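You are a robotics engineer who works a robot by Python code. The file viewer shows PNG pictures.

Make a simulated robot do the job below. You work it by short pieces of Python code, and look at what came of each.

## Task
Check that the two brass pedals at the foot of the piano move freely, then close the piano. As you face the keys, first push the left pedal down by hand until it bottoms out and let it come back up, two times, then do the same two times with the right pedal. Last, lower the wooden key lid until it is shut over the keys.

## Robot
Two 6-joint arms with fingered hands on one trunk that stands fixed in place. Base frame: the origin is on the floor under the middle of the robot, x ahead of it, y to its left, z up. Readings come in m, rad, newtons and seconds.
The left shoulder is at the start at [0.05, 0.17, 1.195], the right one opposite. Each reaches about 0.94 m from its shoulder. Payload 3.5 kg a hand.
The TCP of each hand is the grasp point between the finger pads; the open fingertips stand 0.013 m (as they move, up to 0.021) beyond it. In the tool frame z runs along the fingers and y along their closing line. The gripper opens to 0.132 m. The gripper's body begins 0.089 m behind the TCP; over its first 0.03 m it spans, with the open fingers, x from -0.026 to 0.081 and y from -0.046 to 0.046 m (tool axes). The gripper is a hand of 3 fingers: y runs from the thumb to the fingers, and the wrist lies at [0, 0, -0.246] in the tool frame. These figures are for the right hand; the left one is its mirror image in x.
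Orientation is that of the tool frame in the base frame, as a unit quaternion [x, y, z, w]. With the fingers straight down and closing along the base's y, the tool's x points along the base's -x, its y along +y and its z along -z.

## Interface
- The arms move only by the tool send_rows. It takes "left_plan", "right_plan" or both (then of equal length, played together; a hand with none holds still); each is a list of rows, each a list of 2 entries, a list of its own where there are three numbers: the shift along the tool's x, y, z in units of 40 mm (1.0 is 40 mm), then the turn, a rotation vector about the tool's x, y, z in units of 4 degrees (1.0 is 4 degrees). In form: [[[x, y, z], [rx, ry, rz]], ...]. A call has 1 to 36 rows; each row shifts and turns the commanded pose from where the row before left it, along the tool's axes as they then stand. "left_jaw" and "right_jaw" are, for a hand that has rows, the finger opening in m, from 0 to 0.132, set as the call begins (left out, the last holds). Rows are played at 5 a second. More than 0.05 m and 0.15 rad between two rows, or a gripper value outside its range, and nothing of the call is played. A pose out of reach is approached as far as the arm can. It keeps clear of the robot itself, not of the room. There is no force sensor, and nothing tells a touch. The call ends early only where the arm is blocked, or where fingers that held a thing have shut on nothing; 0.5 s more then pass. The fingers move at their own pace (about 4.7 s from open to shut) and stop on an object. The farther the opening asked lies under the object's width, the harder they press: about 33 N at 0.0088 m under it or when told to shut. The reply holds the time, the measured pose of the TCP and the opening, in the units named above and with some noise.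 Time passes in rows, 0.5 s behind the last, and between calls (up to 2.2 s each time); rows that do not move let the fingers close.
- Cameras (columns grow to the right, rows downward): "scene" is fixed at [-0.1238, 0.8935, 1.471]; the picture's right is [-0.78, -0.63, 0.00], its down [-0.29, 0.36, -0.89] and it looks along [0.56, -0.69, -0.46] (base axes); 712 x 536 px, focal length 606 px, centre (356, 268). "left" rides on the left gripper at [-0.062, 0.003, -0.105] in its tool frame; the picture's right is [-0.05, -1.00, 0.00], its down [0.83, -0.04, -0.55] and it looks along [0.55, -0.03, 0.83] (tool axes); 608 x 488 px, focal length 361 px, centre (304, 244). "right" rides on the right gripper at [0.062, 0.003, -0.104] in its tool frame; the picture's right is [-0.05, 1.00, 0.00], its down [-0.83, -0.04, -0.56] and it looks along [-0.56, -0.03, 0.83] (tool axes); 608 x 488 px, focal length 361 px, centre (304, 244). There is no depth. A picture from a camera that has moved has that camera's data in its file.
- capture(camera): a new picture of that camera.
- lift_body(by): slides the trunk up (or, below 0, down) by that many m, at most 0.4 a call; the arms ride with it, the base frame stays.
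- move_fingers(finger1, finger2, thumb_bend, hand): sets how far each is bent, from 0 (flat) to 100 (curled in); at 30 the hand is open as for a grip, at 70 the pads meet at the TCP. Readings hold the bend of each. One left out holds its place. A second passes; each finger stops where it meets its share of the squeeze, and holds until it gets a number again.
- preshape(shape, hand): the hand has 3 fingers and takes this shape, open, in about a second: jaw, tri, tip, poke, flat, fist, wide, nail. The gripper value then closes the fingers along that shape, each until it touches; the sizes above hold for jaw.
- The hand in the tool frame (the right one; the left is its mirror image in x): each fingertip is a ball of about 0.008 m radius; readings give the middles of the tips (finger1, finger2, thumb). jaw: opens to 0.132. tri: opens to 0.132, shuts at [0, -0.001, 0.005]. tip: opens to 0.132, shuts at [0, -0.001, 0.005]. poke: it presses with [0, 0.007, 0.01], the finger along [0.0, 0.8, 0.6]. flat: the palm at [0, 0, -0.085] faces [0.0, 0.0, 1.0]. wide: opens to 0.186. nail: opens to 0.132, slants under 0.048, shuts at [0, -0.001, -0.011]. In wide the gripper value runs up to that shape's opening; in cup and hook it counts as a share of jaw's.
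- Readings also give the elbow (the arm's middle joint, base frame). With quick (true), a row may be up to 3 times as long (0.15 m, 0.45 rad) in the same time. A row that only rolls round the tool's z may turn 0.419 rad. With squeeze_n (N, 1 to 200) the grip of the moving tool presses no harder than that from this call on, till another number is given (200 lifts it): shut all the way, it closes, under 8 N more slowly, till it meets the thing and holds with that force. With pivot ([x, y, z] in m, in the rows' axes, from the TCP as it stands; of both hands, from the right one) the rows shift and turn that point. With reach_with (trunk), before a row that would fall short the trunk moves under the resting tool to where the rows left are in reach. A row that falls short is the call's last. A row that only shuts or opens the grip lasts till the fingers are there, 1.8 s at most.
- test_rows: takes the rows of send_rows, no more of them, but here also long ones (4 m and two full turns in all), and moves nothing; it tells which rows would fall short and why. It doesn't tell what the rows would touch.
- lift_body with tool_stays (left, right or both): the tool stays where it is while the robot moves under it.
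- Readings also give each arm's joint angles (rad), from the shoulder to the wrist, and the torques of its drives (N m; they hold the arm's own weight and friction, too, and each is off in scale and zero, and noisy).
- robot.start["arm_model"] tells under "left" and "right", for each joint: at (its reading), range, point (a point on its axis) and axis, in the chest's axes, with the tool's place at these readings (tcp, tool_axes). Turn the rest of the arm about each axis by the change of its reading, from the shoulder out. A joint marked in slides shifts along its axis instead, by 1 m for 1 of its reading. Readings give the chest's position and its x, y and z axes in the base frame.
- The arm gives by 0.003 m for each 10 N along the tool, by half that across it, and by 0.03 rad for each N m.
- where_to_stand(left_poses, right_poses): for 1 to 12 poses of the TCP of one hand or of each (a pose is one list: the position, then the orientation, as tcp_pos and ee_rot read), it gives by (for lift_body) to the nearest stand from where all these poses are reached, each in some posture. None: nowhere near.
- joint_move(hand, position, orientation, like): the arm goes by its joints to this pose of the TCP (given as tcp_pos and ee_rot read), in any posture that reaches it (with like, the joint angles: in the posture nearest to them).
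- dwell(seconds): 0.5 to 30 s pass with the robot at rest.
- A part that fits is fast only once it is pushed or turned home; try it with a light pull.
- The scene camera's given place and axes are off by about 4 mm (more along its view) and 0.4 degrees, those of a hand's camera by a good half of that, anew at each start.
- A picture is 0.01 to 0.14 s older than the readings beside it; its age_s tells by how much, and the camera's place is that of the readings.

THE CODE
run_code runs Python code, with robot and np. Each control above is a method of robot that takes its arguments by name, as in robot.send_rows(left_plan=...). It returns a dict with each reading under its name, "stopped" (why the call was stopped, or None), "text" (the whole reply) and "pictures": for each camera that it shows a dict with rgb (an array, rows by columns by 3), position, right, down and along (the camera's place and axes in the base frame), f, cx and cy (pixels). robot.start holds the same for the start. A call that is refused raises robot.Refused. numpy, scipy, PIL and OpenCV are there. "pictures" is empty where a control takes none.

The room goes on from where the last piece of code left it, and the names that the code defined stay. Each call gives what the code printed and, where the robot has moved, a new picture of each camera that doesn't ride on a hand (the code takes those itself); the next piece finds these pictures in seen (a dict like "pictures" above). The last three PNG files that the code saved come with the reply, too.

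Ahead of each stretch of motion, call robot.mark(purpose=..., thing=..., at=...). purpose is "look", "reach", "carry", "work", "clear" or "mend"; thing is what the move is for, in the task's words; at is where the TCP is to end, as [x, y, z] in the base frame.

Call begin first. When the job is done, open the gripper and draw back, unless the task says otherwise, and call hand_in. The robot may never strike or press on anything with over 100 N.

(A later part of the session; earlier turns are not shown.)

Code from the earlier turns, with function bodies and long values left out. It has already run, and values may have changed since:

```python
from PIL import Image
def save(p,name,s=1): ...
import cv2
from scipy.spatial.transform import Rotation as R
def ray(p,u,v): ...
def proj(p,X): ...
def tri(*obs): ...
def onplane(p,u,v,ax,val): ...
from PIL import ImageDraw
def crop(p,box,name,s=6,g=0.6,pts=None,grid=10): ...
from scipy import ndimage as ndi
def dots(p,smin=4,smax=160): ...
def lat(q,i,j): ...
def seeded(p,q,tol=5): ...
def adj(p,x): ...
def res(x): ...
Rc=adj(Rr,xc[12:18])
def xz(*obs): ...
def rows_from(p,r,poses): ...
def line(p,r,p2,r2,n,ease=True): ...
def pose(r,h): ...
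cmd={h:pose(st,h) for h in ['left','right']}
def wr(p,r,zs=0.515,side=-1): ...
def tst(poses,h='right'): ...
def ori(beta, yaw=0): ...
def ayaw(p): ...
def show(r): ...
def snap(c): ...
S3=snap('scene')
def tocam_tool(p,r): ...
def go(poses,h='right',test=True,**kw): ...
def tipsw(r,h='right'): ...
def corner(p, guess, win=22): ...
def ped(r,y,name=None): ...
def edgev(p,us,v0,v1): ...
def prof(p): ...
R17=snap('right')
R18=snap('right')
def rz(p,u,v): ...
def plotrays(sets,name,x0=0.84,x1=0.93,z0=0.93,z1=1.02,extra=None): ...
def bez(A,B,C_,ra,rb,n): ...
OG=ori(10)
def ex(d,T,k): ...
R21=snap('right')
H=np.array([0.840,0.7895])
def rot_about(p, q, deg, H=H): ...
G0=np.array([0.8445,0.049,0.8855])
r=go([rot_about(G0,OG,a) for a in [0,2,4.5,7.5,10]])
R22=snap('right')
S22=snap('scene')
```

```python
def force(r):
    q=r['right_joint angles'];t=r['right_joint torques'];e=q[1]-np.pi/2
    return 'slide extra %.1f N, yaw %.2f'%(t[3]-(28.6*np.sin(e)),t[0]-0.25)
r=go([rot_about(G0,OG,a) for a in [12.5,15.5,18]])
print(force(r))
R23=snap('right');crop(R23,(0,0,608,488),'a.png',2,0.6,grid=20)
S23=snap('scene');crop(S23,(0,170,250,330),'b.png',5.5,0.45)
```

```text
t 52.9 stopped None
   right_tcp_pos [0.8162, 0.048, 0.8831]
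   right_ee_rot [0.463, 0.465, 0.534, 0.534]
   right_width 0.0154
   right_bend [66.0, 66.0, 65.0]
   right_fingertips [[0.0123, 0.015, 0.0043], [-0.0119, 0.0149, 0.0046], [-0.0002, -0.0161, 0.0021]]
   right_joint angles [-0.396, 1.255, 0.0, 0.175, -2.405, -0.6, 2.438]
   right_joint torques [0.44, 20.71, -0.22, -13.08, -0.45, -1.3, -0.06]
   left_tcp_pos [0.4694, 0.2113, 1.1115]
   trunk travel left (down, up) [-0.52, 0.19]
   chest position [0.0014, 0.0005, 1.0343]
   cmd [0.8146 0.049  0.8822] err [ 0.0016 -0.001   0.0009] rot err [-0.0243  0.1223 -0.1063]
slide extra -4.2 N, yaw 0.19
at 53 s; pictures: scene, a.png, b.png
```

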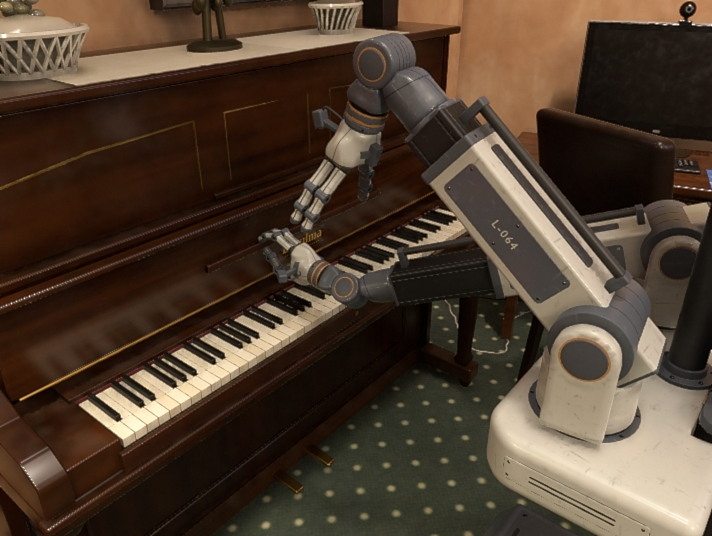

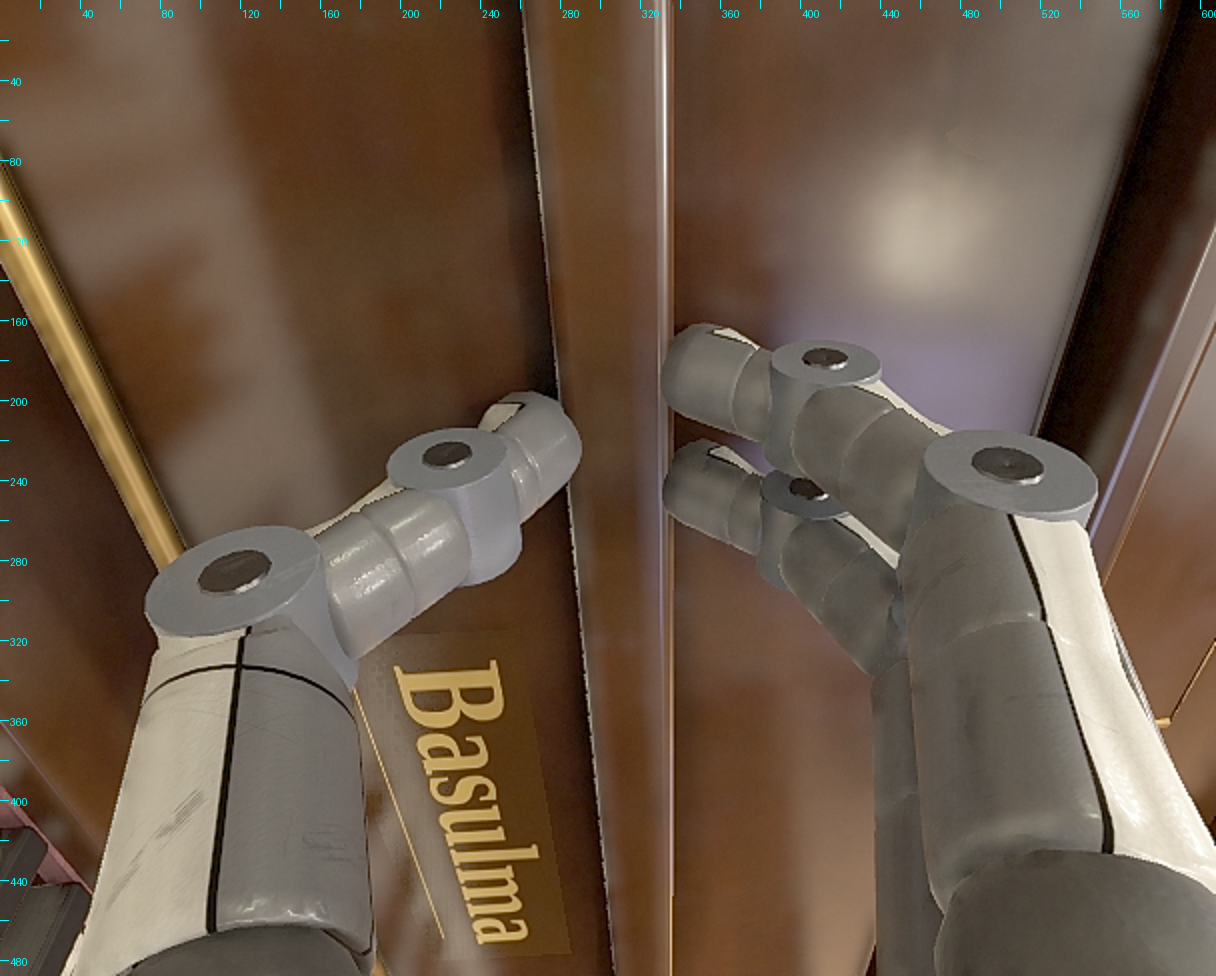

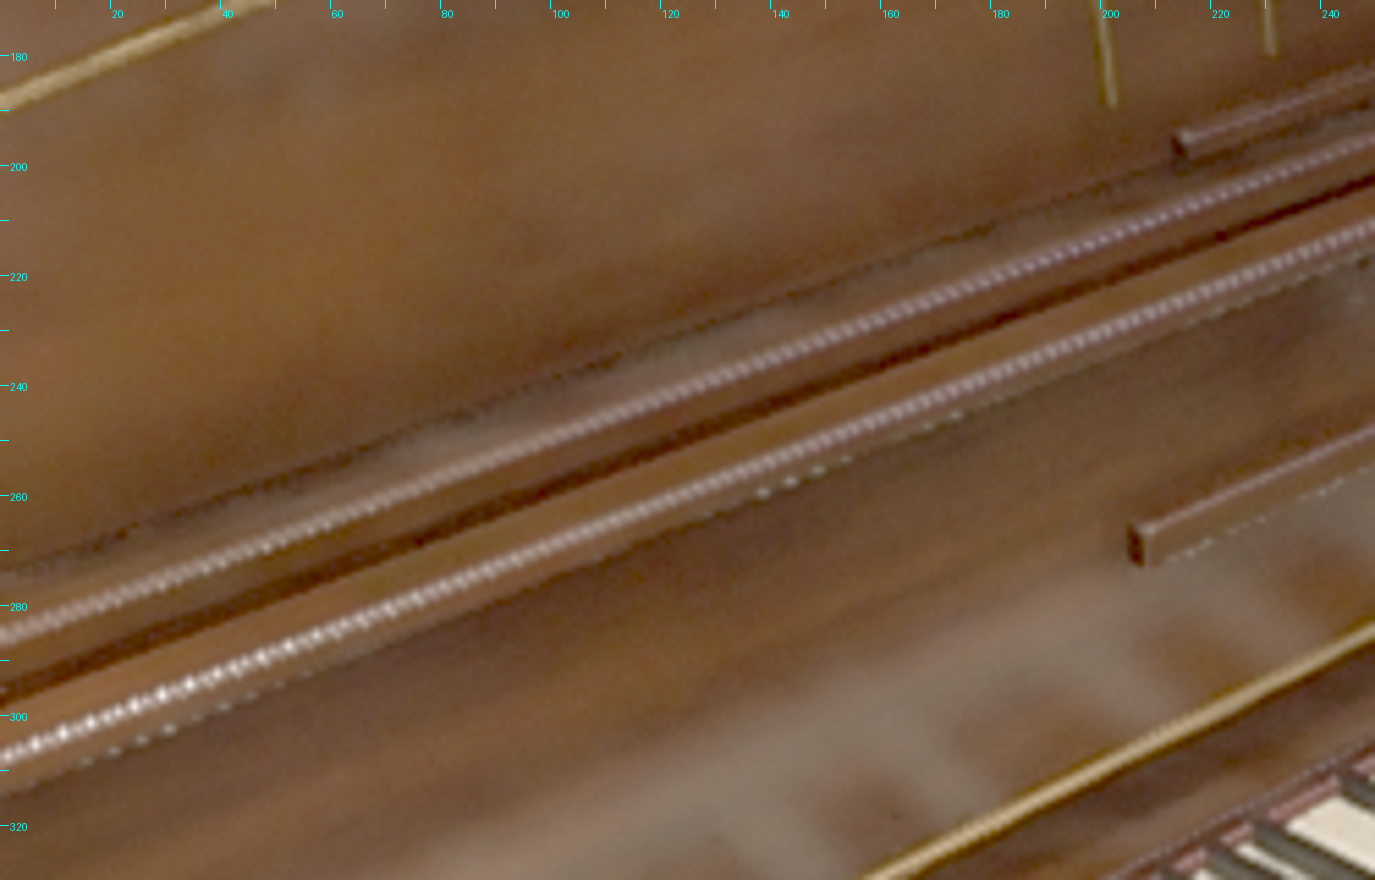

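```python
def lid2w(sn,phi):
    f=np.radians(phi);u=np.array([-np.cos(f),np.sin(f)]);n=np.array([-np.sin(f),-np.cos(f)])
    sn=np.atleast_2d(sn);return H+sn[:,:1]*u+sn[:,1:]*n
def w2lid(xz_,phi):
    f=np.radians(phi);u=np.array([-np.cos(f),np.sin(f)]);n=np.array([-np.sin(f),-np.cos(f)])
    d=np.atleast_2d(xz_)-H;return np.stack([d@u,d@n],1)
from scipy.optimize import brentq
def phi_from(p,uv,sn,lo,hi):
    o,m=rz(p,*uv)
    def f(ph):
        x,z=lid2w(sn,ph)[0];return z-(o[1]+m*(x-o[0]))
    return brentq(f,lo,hi)
hl=w2lid([0.8675,0.9797],101.6)[0];print(hl)
ph22=phi_from(S22,(140,244.3),hl,80,110);ph23=phi_from(S23,(140,253.3),hl,70,110);print(phi_from(S3,(140,239.3),hl,80,110),ph22,ph23)
def plotlid(sets,name,s0=0.15,s1=0.22,n0=-0.035,n1=0.035):
    W=1000;k=W/(s1-s0);im=Image.new('RGB',(W,int((n1-n0)*k)),'white');d=ImageDraw.Draw(im)
    T=lambda s,n:((s-s0)*k,(n-n0)*k)
    for x in np.arange(s0,s1,0.01): d.line([T(x,n0),T(x,n1)],fill=(225,225,225));d.text(T(x,n0),'%.2f'%x,fill='black')
    for z in np.arange(-0.03,n1,0.01): d.line([T(s0,z),T(s1,z)],fill=(225,225,225));d.text(T(s0,z),'%.2f'%z,fill='black')
    for p,ph,uvs,col in sets:
        for uv in uvs:
            o,dd=ray(p,*uv);a=w2lid(o[[0,2]],ph)[0];b=w2lid((o+dd)[[0,2]],ph)[0];e=(b-a)/np.linalg.norm(b-a)
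            c=a+e*((np.array([0.185,0])-a)@e);d.line([T(*(c-e*.06)),T(*(c+e*.06))],fill=col)
    im.save(name)
LS=[(R18,101.6,[(435.3,80),(444.7,80),(456.8,80),(467.5,80),(473,80)],'red'),
(R17,101.6,[(565,240),(581,240),(587,240),(589.5,240)],'green'),
(Rc,101.6,[(390,341.3),(390,349.3)],'blue'),
(R22,ph22,[(523,200),(570,200),(583,200),(587,200)],'magenta'),
(S23,ph23,[(140,247.3),(140,253.3),(140,259.3)],'orange')]
plotlid(LS,'a.png')
```

```text
[0.1918 0.0113]
101.88926258400706 94.75235852558221 85.6516511269039
at 53 s; pictures: a.png
```

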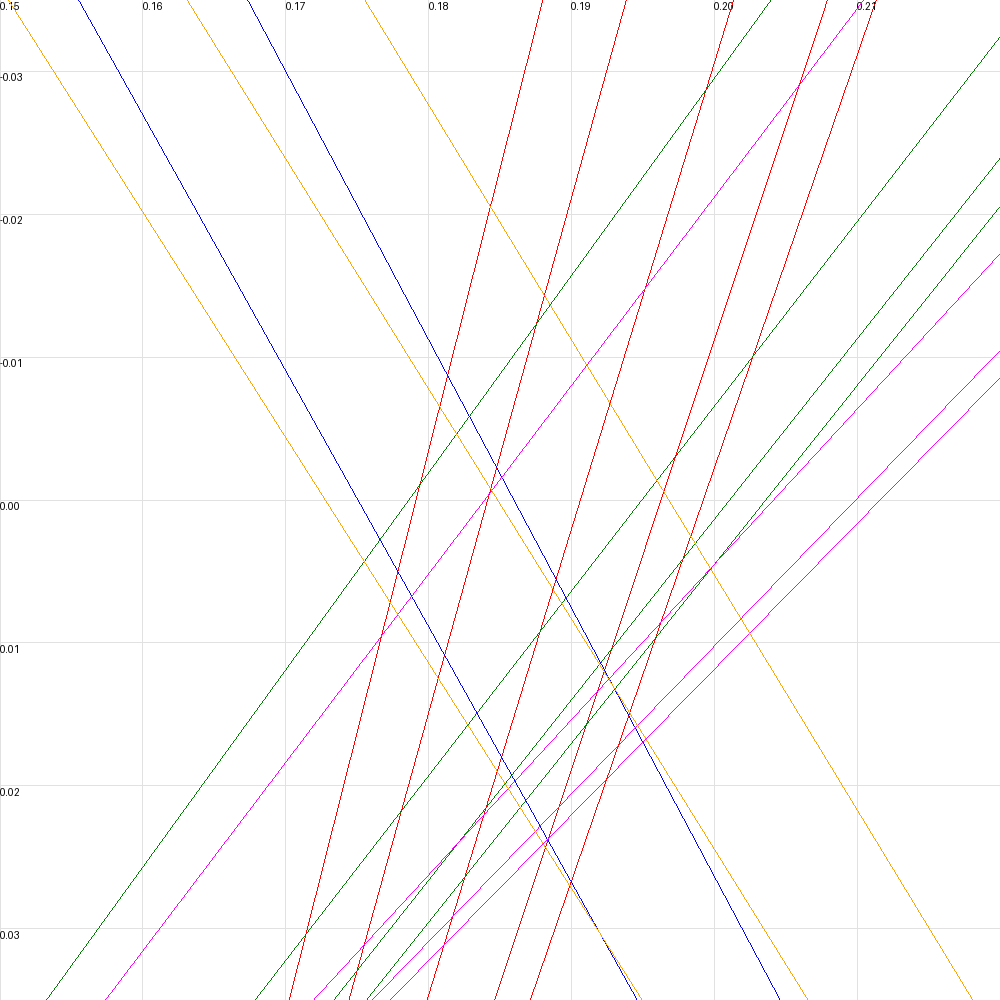

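```python
LID=np.array([(0,0),(0.084,0),(0.084,0.009),(0.103,0.009),(0.103,0),(0.179,0),(0.183,0.018),(0.194,0.016),(0.187,-0.016),(0,-0.016)])
CASE=np.array([(0.66,0.654),(0.66,0.672),(0.6665,0.674),(0.6665,0.715),(0.675,0.715),(0.675,0.735),(0.725,0.735),(0.727,0.748),(0.83,0.75),(0.907,0.79),(0.907,0.968),(0.877,0.968),(0.877,0.987),(0.899,0.987),(0.899,1.002),(0.907,1.002),(0.907,1.2),(1.0,1.2),(1.0,0.62),(0.67,0.62)])
def fingers2d(w):
    W=[0,0.016,0.036,0.049,0.132]
    tip=(w/2+0.0083,0.005);dist=(np.interp(w,W,[0.019,0.026,0.0345,0.040,0.065]),np.interp(w,W,[-0.013,-0.014,-0.016,-0.017,-0.017]))
    mid=(np.interp(w,W,[0.035,0.040,0.0455,0.0485,0.053]),np.interp(w,W,[-0.04,-0.043,-0.046,-0.047,-0.047]))
    return np.array([(0.03,-0.089),mid,dist,tip])
def t2w(pts,tcp,beta):
    b=np.radians(beta);y=np.array([np.sin(b),np.cos(b)]);z=np.array([np.cos(b),-np.sin(b)])
    pts=np.atleast_2d(pts);return np.array(tcp)+pts[:,:1]*y+pts[:,1:]*z
def sdist(P,poly):
    c=(poly*1e4).astype(np.float32)
    return np.array([-cv2.pointPolygonTest(c,(float(p[0]*1e4),float(p[1]*1e4)),True)/1e4 for p in P])
def chain(ch):
    t=np.linspace(0,3,61);return np.stack([np.interp(t,range(4),ch[:,k]) for k in range(2)],1),np.interp(t,range(4),[0.013,0.011,0.0098,0.009])
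def clear(tcp,beta,w,phi):
    f=fingers2d(w);out=[]
    for sg in (1,-1):
        P,rad=chain(t2w(f*[sg,1],tcp,beta))
        out+=[(sdist(P,lid2w(LID,phi))-rad).min(),(sdist(P,CASE)-rad).min()]
    return np.round(np.array(out)*1000,1)  # fingers-lid, fingers-case, thumb-lid, thumb-case
def draw(states,name,x0=0.55,x1=0.95,z0=0.68,z1=1.10):
    k=3000;im=Image.new('RGB',(int((x1-x0)*k),int((z1-z0)*k)),'white');d=ImageDraw.Draw(im)
    T=lambda p:((p[0]-x0)*k,(z1-p[1])*k)
    d.polygon([T(p) for p in CASE],fill=(200,180,160))
    cols=['red','green','blue','orange','purple','teal','brown','gray']
    for i,(tcp,beta,w,phi) in enumerate(states):
        c=cols[i%8];d.polygon([T(p) for p in lid2w(LID,phi)],outline=c)
        for sg in (1,-1):
            P,rad=chain(t2w(fingers2d(w)*[sg,1],tcp,beta))
            for p,q in list(zip(P,rad))[::5]:
                x,y=T(p);q*=k;d.ellipse([x-q,y-q,x+q,y+q],outline=c)
    im.save(name)
from scipy.interpolate import CubicSpline,PchipInterpolator
PHI=85.5
end=lid2w([0.162,-0.002],PHI)[0];print(end)
kp=np.array([[0,0.8146,0.8822,-8],[2,0.798,0.887,-3],[5,0.784,0.925,13],[8,0.790,0.970,31],[10,0.803,0.982,42],[12,0.819,0.974,50],[14,end[0],end[1],54]])
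cs=PchipInterpolator(kp[:,0],kp[:,1:])
stt=[(cs(i)[:2],cs(i)[2],0.05,PHI) for i in range(15)]
for s_ in stt: print(np.round(s_[0],4),round(s_[1],1),clear(*s_),clear(s_[0],s_[1],s_[2],PHI-3))
draw(stt[::2],'a.png')
```

```text
[0.8293 0.9512]
[0.8146 0.8822] -8.0 [ 6.1 72.1  2.  67.6] [-0.6 72.1 -1.2 67.6]
[0.8054 0.8836] -6.0 [14.  77.5 12.3 70.7] [ 7.2 77.5  8.9 70.7]
[0.798 0.887] -3.0 [19.4 80.4 18.  76.5] [12.3 80.4 14.4 76.5]
[0.7917 0.8955] 1.4 [22.5 79.7 21.4 88.8] [15.  79.7 17.  88.8]
[0.7863 0.9099] 7.1 [ 21.7  76.6  27.9 108.4] [ 15.3  76.6  23.1 108.4]
[0.784 0.925] 13.0 [  9.2  72.5  32.6 113.5] [  2.4  72.5  27.3 113.5]
[0.7849 0.9409] 18.9 [ -1.7  67.6  38.1 106.2] [-11.   67.6  33.5 106.2]
[0.787  0.9577] 25.0 [-3.8 62.3 42.7 99.3] [-2.5 62.3 35.3 99.3]
[0.79 0.97] 31.0 [ 5.5 57.2 35.  95. ] [ 8.2 57.2 27.5 95. ]
[0.7955 0.9781] 36.8 [12.4 50.4 26.8 90.4] [14.7 50.4 18.5 90.4]
[0.803 0.982] 42.0 [15.3 41.7 19.6 84.6] [17.1 41.7 11.2 84.6]
[0.8112 0.9795] 46.5 [12.1 31.  15.6 78.8] [14.  31.   8.4 78.8]
[0.819 0.974] 50.0 [ 6.8 20.6 15.2 73.6] [12.8 20.6  8.3 73.6]
[0.8248 0.9649] 52.4 [ 4.5 13.8 17.6 71.4] [13.7 13.8  9.5 71.4]
[0.8293 0.9512] 54.0 [ 4.1  8.9 14.8 73.3] [13.4  8.9  7.4 73.3]
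at 53 s; pictures: a.png
```

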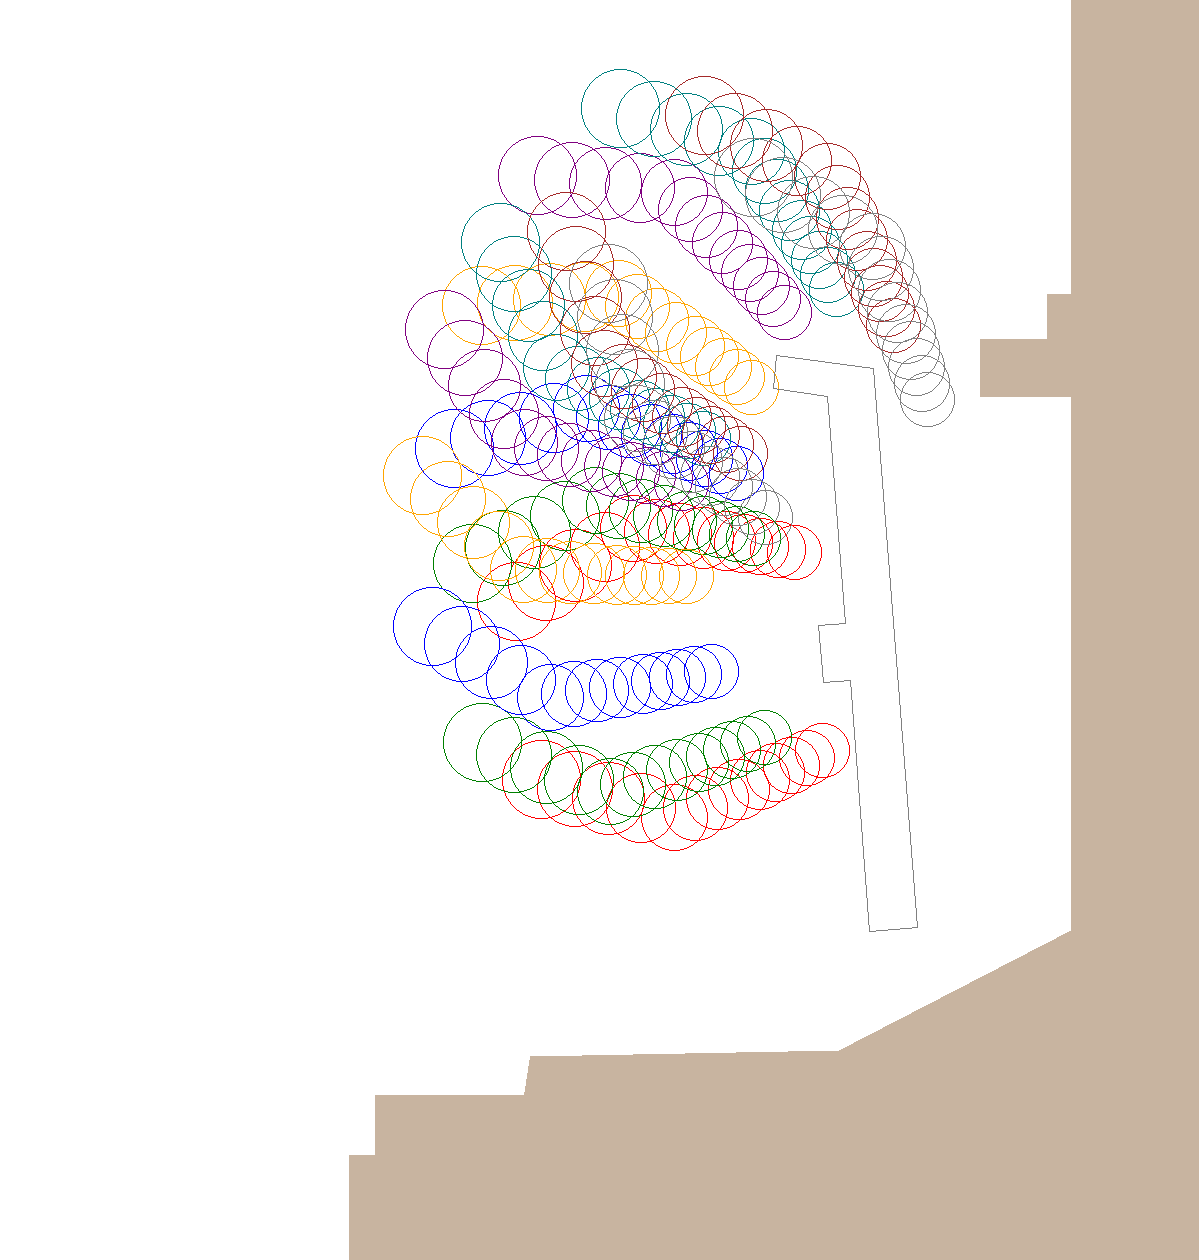

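```python
r=go([rot_about(G0,OG,a) for a in [20.5,22.5]])
print(force(r))
Sa=snap('scene')
p,q=cmd['right']
robot.mark(purpose='reach',thing='key lid',at=[0.816,0.02,0.95])
r=go([(p,q),(p+q.apply([0,0,-0.003]),q),(p+q.apply([0,0,-0.009]),q)],right_jaw=0.05)
print(force(r))
Sb=snap('scene');R24=snap('right')
def colprof(p,u=140,v0=235,v1=285):
    g=p['rgb'].astype(float).mean(2);vs=np.arange(v0,v1,0.5)
    return vs+0.5,np.mean([ndi.map_coordinates(g,[vs-0.39*du,np.full(len(vs),u+du-0.5)],order=1) for du in range(-15,16)],0)
for p_ in (S23,Sa,Sb):
    vs,g=colprof(p_);m=vs>246;v=vs[m][g[m].argmax()];w=np.clip(g-0.8*g[m].max(),0,None)*(abs(vs-v)<2.5);v=(w*vs).sum()/w.sum()
    print(v,phi_from(p_,(140,v),hl,60,110))
crop(R24,(0,0,608,488),'a.png',2,0.6,grid=20);crop(Sb,(0,170,250,330),'b.png',5.5,0.45)
```

```text
t 54.2 stopped None
   right_tcp_pos [0.8074, 0.048, 0.8805]
   right_ee_rot [0.441, 0.445, 0.551, 0.551]
   right_width 0.0155
   right_bend [66.0, 66.0, 65.0]
   right_fingertips [[0.0119, 0.0141, 0.0052], [-0.012, 0.0146, 0.0053], [-0.0002, -0.0161, 0.0021]]
   right_joint angles [-0.4, 1.218, 0.0, 0.176, -2.51, -0.689, 2.534]
   right_joint torques [2.06, 23.21, -0.14, -13.83, -0.71, -1.57, 0.06]
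   left_tcp_pos [0.4694, 0.2112, 1.1115]
   trunk travel left (down, up) [-0.52, 0.19]
   chest position [0.0014, 0.0005, 1.0344]
   cmd [0.8074 0.049  0.8799] err [-0.     -0.001   0.0006] rot err [ 0.0981  0.2528 -0.2029]
slide extra -3.9 N, yaw 1.81
t 56.2 stopped None
   right_tcp_pos [0.798, 0.0483, 0.881]
   right_ee_rot [0.441, 0.445, 0.551, 0.551]
   right_width 0.0505
   right_bend [55.0, 55.0, 55.0]
   right_fingertips [[0.0126, 0.0331, 0.0044], [-0.0115, 0.0331, 0.0048], [-0.0002, -0.0337, 0.0036]]
   right_joint angles [-0.405, 1.211, 0.0, 0.169, -2.506, -0.7, 2.534]
   right_joint torques [1.03, 19.21, -0.17, -8.35, -0.48, -0.78, 0.11]
   left_tcp_pos [0.4689, 0.2112, 1.1117]
   trunk travel left (down, up) [-0.52, 0.19]
   chest position [0.0011, 0.0004, 1.0338]
   cmd [0.7986 0.049  0.878 ] err [-0.0006 -0.0007  0.003 ] rot err [ 0.0981  0.2528 -0.2029]
slide extra 1.7 N, yaw 0.78
253.66436214092494 85.33638640143394
260.30350365295106 80.04028146090297
266.5067823015009 75.66824077509315
at 56 s; pictures: scene, a.png, b.png
```

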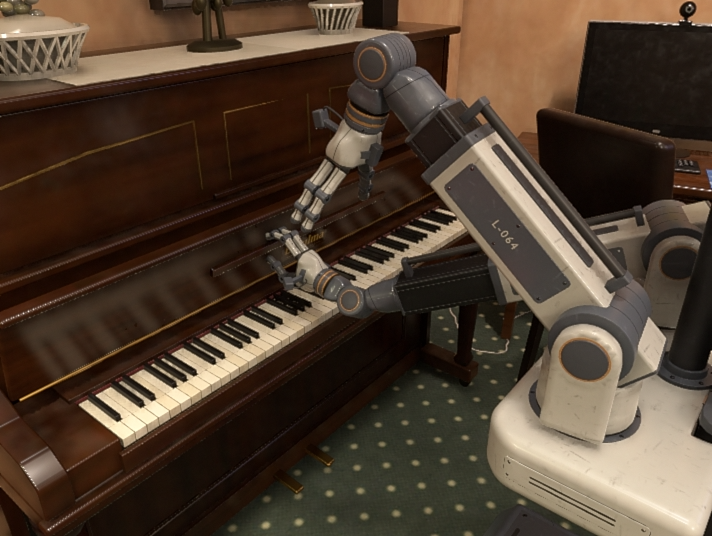

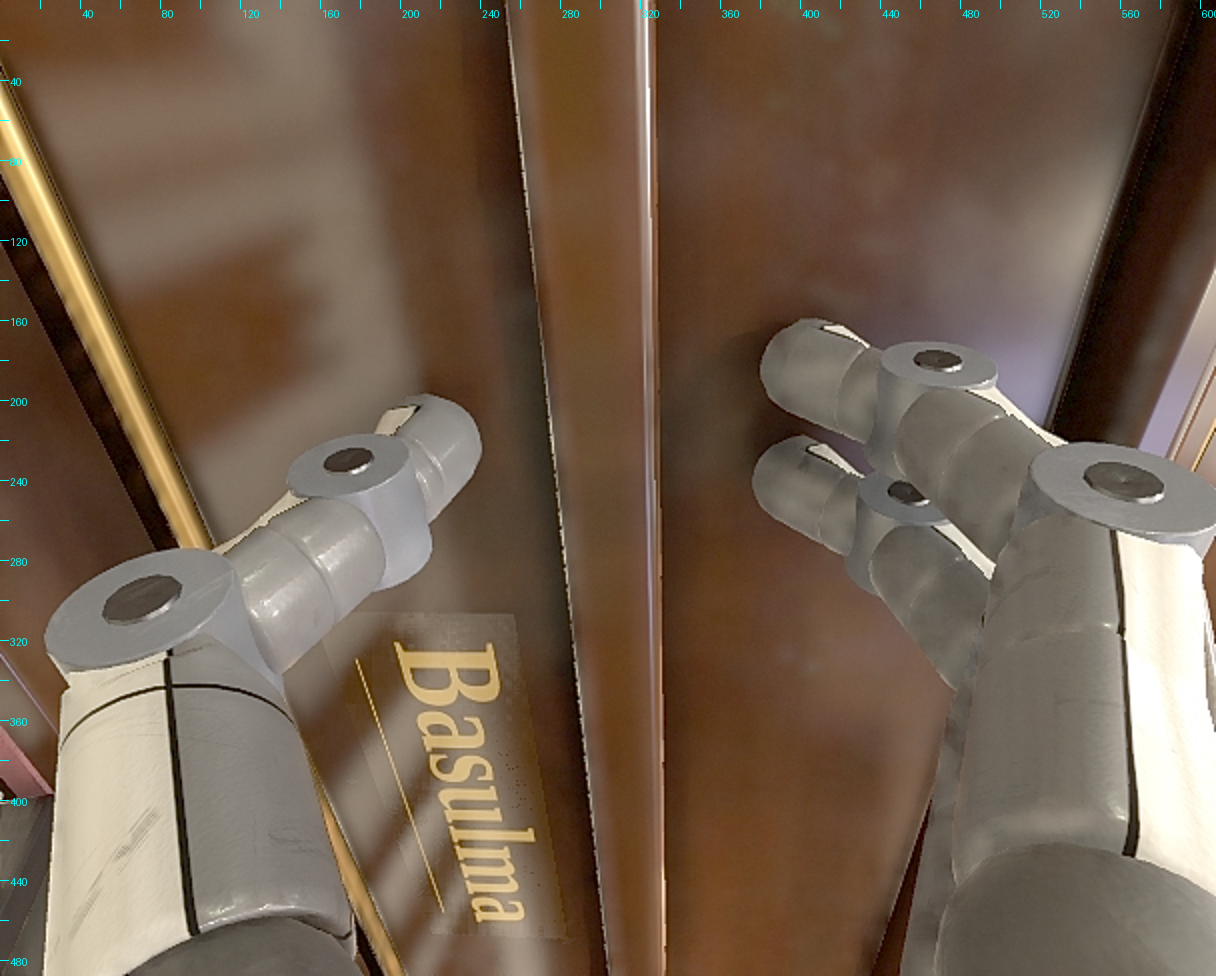

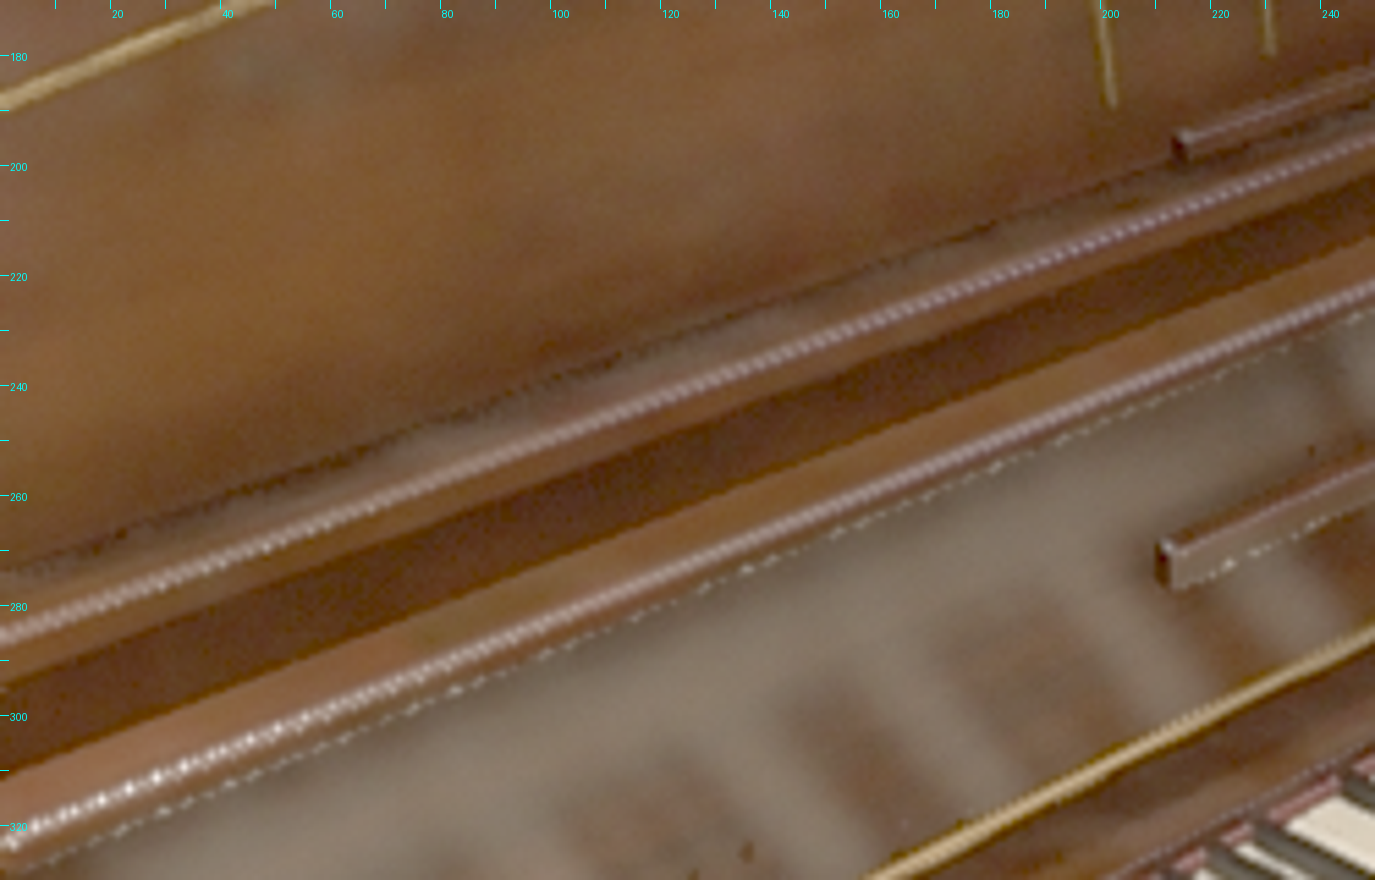

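```python
def fingers2d(w):
    W=[0,0.016,0.036,0.049,0.132]
    tip=(np.interp(w,[0,0.008,0.132],[0.004,0.0123,0.0743]),0.005);dist=(np.interp(w,W,[0.019,0.026,0.0345,0.040,0.065]),np.interp(w,W,[-0.013,-0.014,-0.016,-0.017,-0.017]))
    mid=(np.interp(w,W,[0.035,0.040,0.0455,0.0485,0.053]),np.interp(w,W,[-0.04,-0.043,-0.046,-0.047,-0.047]))
    return np.array([(0.03,-0.089),mid,dist,tip])
def rest_phi(tcp,beta,w):
    for ph in np.arange(95,-25,-0.25):
        f=fingers2d(w);P,rad=chain(t2w(f,tcp,beta))
        if (sdist(P[20:],lid2w(LID,ph))-rad[20:]).min()<=0: return ph
    return -25
def polar(p): d=np.array(p)-H;return np.hypot(*d),np.degrees(np.arctan2(d[1],-d[0]))
def state(rho,th,beta,w):
    tip=lid2w([rho,0],th)[0];tcp=tip-t2w(fingers2d(w)[3],[0,0],beta)[0]
    return tcp,beta,w,rest_phi(tcp,beta,w)
c0=cmd['right'][0][[0,2]];r0,t0=polar(t2w(fingers2d(0.05)[3],c0,-12.5)[0]);print(r0,t0,polar(tipsw(r)[0][[0,2]]),rest_phi(c0,-12.5,0.05))
# leg 1: jaw closes from row 0 at 0.0056 m a row
kp=np.array([[0,r0,t0,-12.5],[2,0.131,67,-6.5],[4,0.139,60.5,-3],[6,0.149,53,-2],[9,0.155,41,-2],[14,0.159,21,-2],[18,0.166,6,-2],[21,0.173,-3,-2]])
cs=PchipInterpolator(kp[:,0],kp[:,1:])
leg=[state(*cs(i),max(0,0.05-0.0056*i)) for i in range(22)]
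for i,s_ in enumerate(leg):
    alt=[]
    for dw in (-0.008,0.008):
        w=np.clip(0.05-0.0056*i+dw,0,0.05);ph=rest_phi(s_[0],s_[1],w);alt.append((ph,clear(s_[0],s_[1],w,ph)[2]))
    print(i,np.round(s_[0],4),round(s_[1],1),round(s_[2],4),s_[3],clear(*s_),np.array(alt).ravel())
fin=[state(a,b,-2,0) for a,b in [(0.178,-8),(0.184,-13),(0.190,-17),(0.196,-19.5),(0.202,-20.5),(0.208,-20.5)]]
for s_ in fin: print(np.round(s_[0],4),s_[3],clear(*s_))
draw([leg[0],leg[4],leg[9],leg[14],leg[21],fin[3]],'a.png')
```

```text
0.1296439660371643 70.30450237626997 (np.float64(0.13253815328196555), np.float64(70.21804632187731)) 74.25
0 [0.7986 0.878 ] -12.5 0.05 74.25 [-0.1 89.5  3.7 60.7] [74.    3.2  74.25  3.7 ]
1 [0.7933 0.88  ] -9.1 0.0444 72.75 [-0.5 92.3  7.7 66.2] [72.5  3.8 73.   8.8]
2 [0.787 0.882] -6.5 0.0388 70.75 [-0.4 96.5  4.9 71.5] [70.5   2.1  71.25  8.5 ]
3 [0.7783 0.885 ] -4.4 0.0332 67.75 [ -0.4 102.8   5.9  77.7] [67.25  3.9  68.25  7.9 ]
4 [0.7677 0.8881] -3.0 0.0276 64.0 [ -0.5 111.1   7.8  83.7] [63.5   5.3  64.75 10.6 ]
5 [0.7568 0.8909] -2.3 0.022 60.25 [ -0.4 120.5   9.7  89.3] [59.5  8.7 61.  11.8]
6 [0.7459 0.8918] -2.0 0.0164 56.25 [ -0.6 131.   15.4  93.7] [55.5  13.1  57.25 16.1 ]
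7 [0.7361 0.8902] -2.0 0.0108 53.75 [ -0.2 141.6  18.8  96.1] [53.  13.2 54.5 22.4]
8 [0.7268 0.8886] -2.0 0.0052 51.25 [ -0.3 141.   18.9  99. ] [50.75 14.4  52.   23.9 ]
9 [0.7182 0.887 ] -2.0 0 49.0 [ -0.  134.2  17.6 102.1] [49.   17.6  49.75 24.4 ]
10 [0.7105 0.8792] -2.0 0 45.5 [ -0.4 126.8  19.5  96.8] [45.5  19.5  45.75 21.6 ]
11 [0.7036 0.8705] -2.0 0 42.0 [ -0.6 119.1  21.4  88.7] [42.  21.4 42.  21.4]
12 [0.6974 0.8614] -2.0 0 38.5 [ -0.8 111.1  23.3  80.5] [38.5 23.3 38.5 23.3]
13 [0.6918 0.8519] -2.0 0 35.25 [ -0.2 103.3  25.7  72.5] [35.25 25.7  35.25 25.7 ]
14 [0.6867 0.8423] -2.0 0 31.75 [-0.6 95.7 27.2 64.9] [31.75 27.2  31.75 27.2 ]
15 [0.6819 0.8325] -2.0 0 28.5 [-0.  88.4 27.3 57.9] [28.5 27.3 28.5 27.3]
16 [0.6774 0.8224] -2.0 0 25.0 [-0.1 81.4 26.7 51.7] [25.  26.7 25.  26.7]
17 [0.6734 0.8123] -2.0 0 21.5 [-0.4 72.5 25.9 45.7] [21.5 25.9 21.5 25.9]
18 [0.6701 0.8027] -2.0 0 18.25 [-0.8 62.9 25.1 39.7] [18.25 25.1  18.25 25.1 ]
19 [0.6672 0.7935] -2.0 0 15.5 [-0.3 53.7 25.2 33.8] [15.5 25.2 15.5 25.2]
20 [0.6647 0.7847] -2.0 0 12.75 [-0.1 45.1 24.8 28. ] [12.75 24.8  12.75 24.8 ]
21 [0.6624 0.7763] -2.0 0 10.0 [-0.2 37.1 23.9 23.2] [10.  23.9 10.  23.9]
[0.6589 0.7606] 4.75 [-0.7 22.8 22.  14.3]
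[0.6559 0.7439] -0.75 [-0.4 10.4 20.2  5.9]
[0.6534 0.7298] -6.0 [-0.2  7.7 17.5  4.4]
[0.6504 0.7199] -10.75 [-0.4  5.5 12.5  2. ]
[0.6459 0.7146] -14.5 [-0.4  7.2  6.5  6.4]
[0.6403 0.7125] -25 [11.  12.4 12.4 12. ]
at 56 s; pictures: a.png
```

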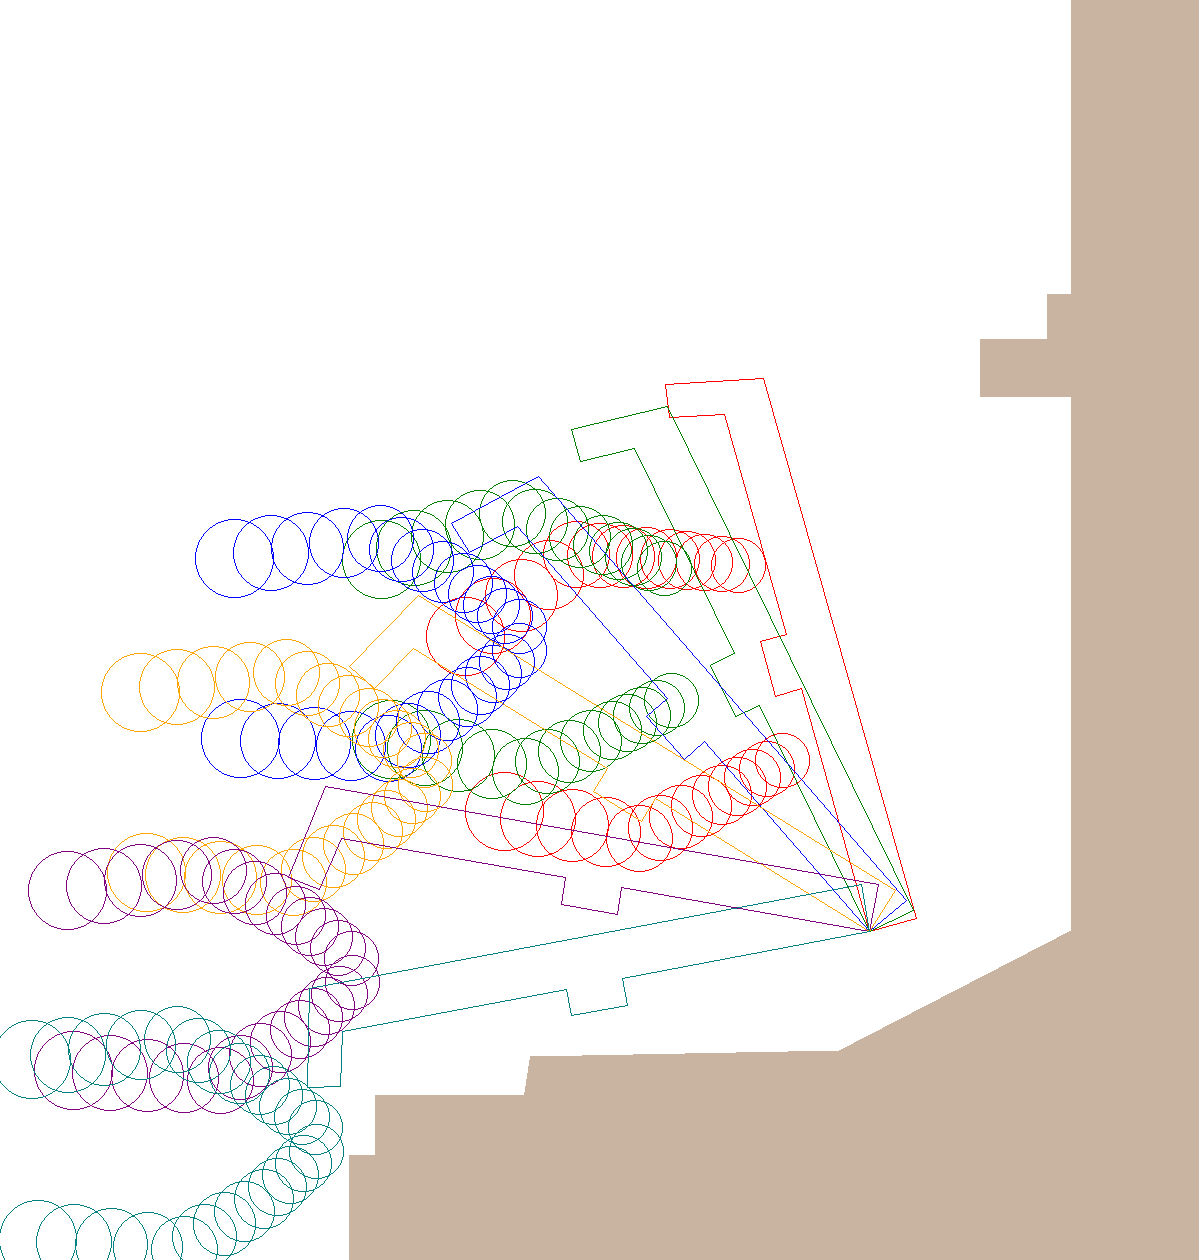

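```python
kp=np.array([[0,r0,t0,-12.5],[2,0.131,66.8,-5],[4,0.139,60.5,-1],[6,0.149,53,0],[9,0.155,41,0],[14,0.159,21,0],[18,0.166,6,0],[21,0.172,-2.5,0]])
cs=PchipInterpolator(kp[:,0],kp[:,1:])
leg=[state(*cs(i),max(0,0.05-0.0056*i)) for i in range(22)]
print([(s_[3],clear(*s_)[2]) for s_ in leg[:8]], leg[-1][3],clear(*leg[-1]))
Y=cmd['right'][0][1]
to3=lambda s_:(np.array([s_[0][0],Y,s_[0][1]]),ori(s_[1]))
print(tst([to3(s_) for s_ in leg[1:]]+[to3(s_) for s_ in fin]+[(np.array([0.58,Y,0.73]),ori(0))]))
robot.mark(purpose='work',thing='key lid',at=[0.645,float(Y),0.715])
r=go([to3(s_) for s_ in leg[1:]],right_jaw=0.0)
print(force(r),tipsw(r))
R25=snap('right');S25=snap('scene');L25=snap('left')
crop(R25,(0,0,608,488),'a.png',2,0.6,grid=20);crop(S25,(0,300,200,536),'b.png',5,0.5);crop(L25,(300,0,608,200),'c.png',4,0.7)
```

```text
[(np.float64(74.25), np.float64(3.7)), (np.float64(72.75), np.float64(8.3)), (np.float64(70.5), np.float64(6.0)), (np.float64(67.75), np.float64(7.7)), (np.float64(64.0), np.float64(9.2)), (np.float64(60.25), np.float64(11.0)), (np.float64(56.75), np.float64(17.1)), (np.float64(54.0), np.float64(20.2))] 11.0 [-0.2 38.5 25.6 24.6]
right hand would fall short: row 22, 23, 24, 25, 26, 27, 28 (row 22: the arm would meet the robot's body; short by 0.008 m and 0.017 rad; no clear posture reaches the last pose from here; it does with the tool turned by [0.0, 0.524, 0.0] rad about the base axe
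t 60.8 stopped None
   right_tcp_pos [0.6622, 0.0504, 0.7774]
   right_ee_rot [0.497, 0.499, 0.503, 0.5]
   right_width 0.0001
   right_bend [73.0, 73.0, 70.0]
   right_fingertips [[0.0123, -0.0004, 0.0037], [-0.0118, 0.0, 0.004], [-0.0003, -0.0088, 0.0038]]
   right_joint angles [-0.539, 1.025, 0.0, 0.077, -2.3, -0.752, 2.45]
   right_joint torques [-0.84, 21.75, -0.13, -18.54, -1.66, -1.81, 0.01]
   left_tcp_pos [0.4693, 0.2112, 1.1116]
   trunk travel left (down, up) [-0.52, 0.19]
   chest position [0.0015, 0.0003, 1.0337]
   cmd [0.6632 0.049  0.778 ] err [-0.001   0.0014 -0.0006] rot err [-0.4013  0.2866  0.0573]
slide extra -3.7 N, yaw -1.09 [[0.6658 0.0627 0.777 ]
 [0.6663 0.0386 0.7774]
 [0.6661 0.0501 0.7686]]
at 62 s; pictures: scene, a.png, b.png, c.png
```

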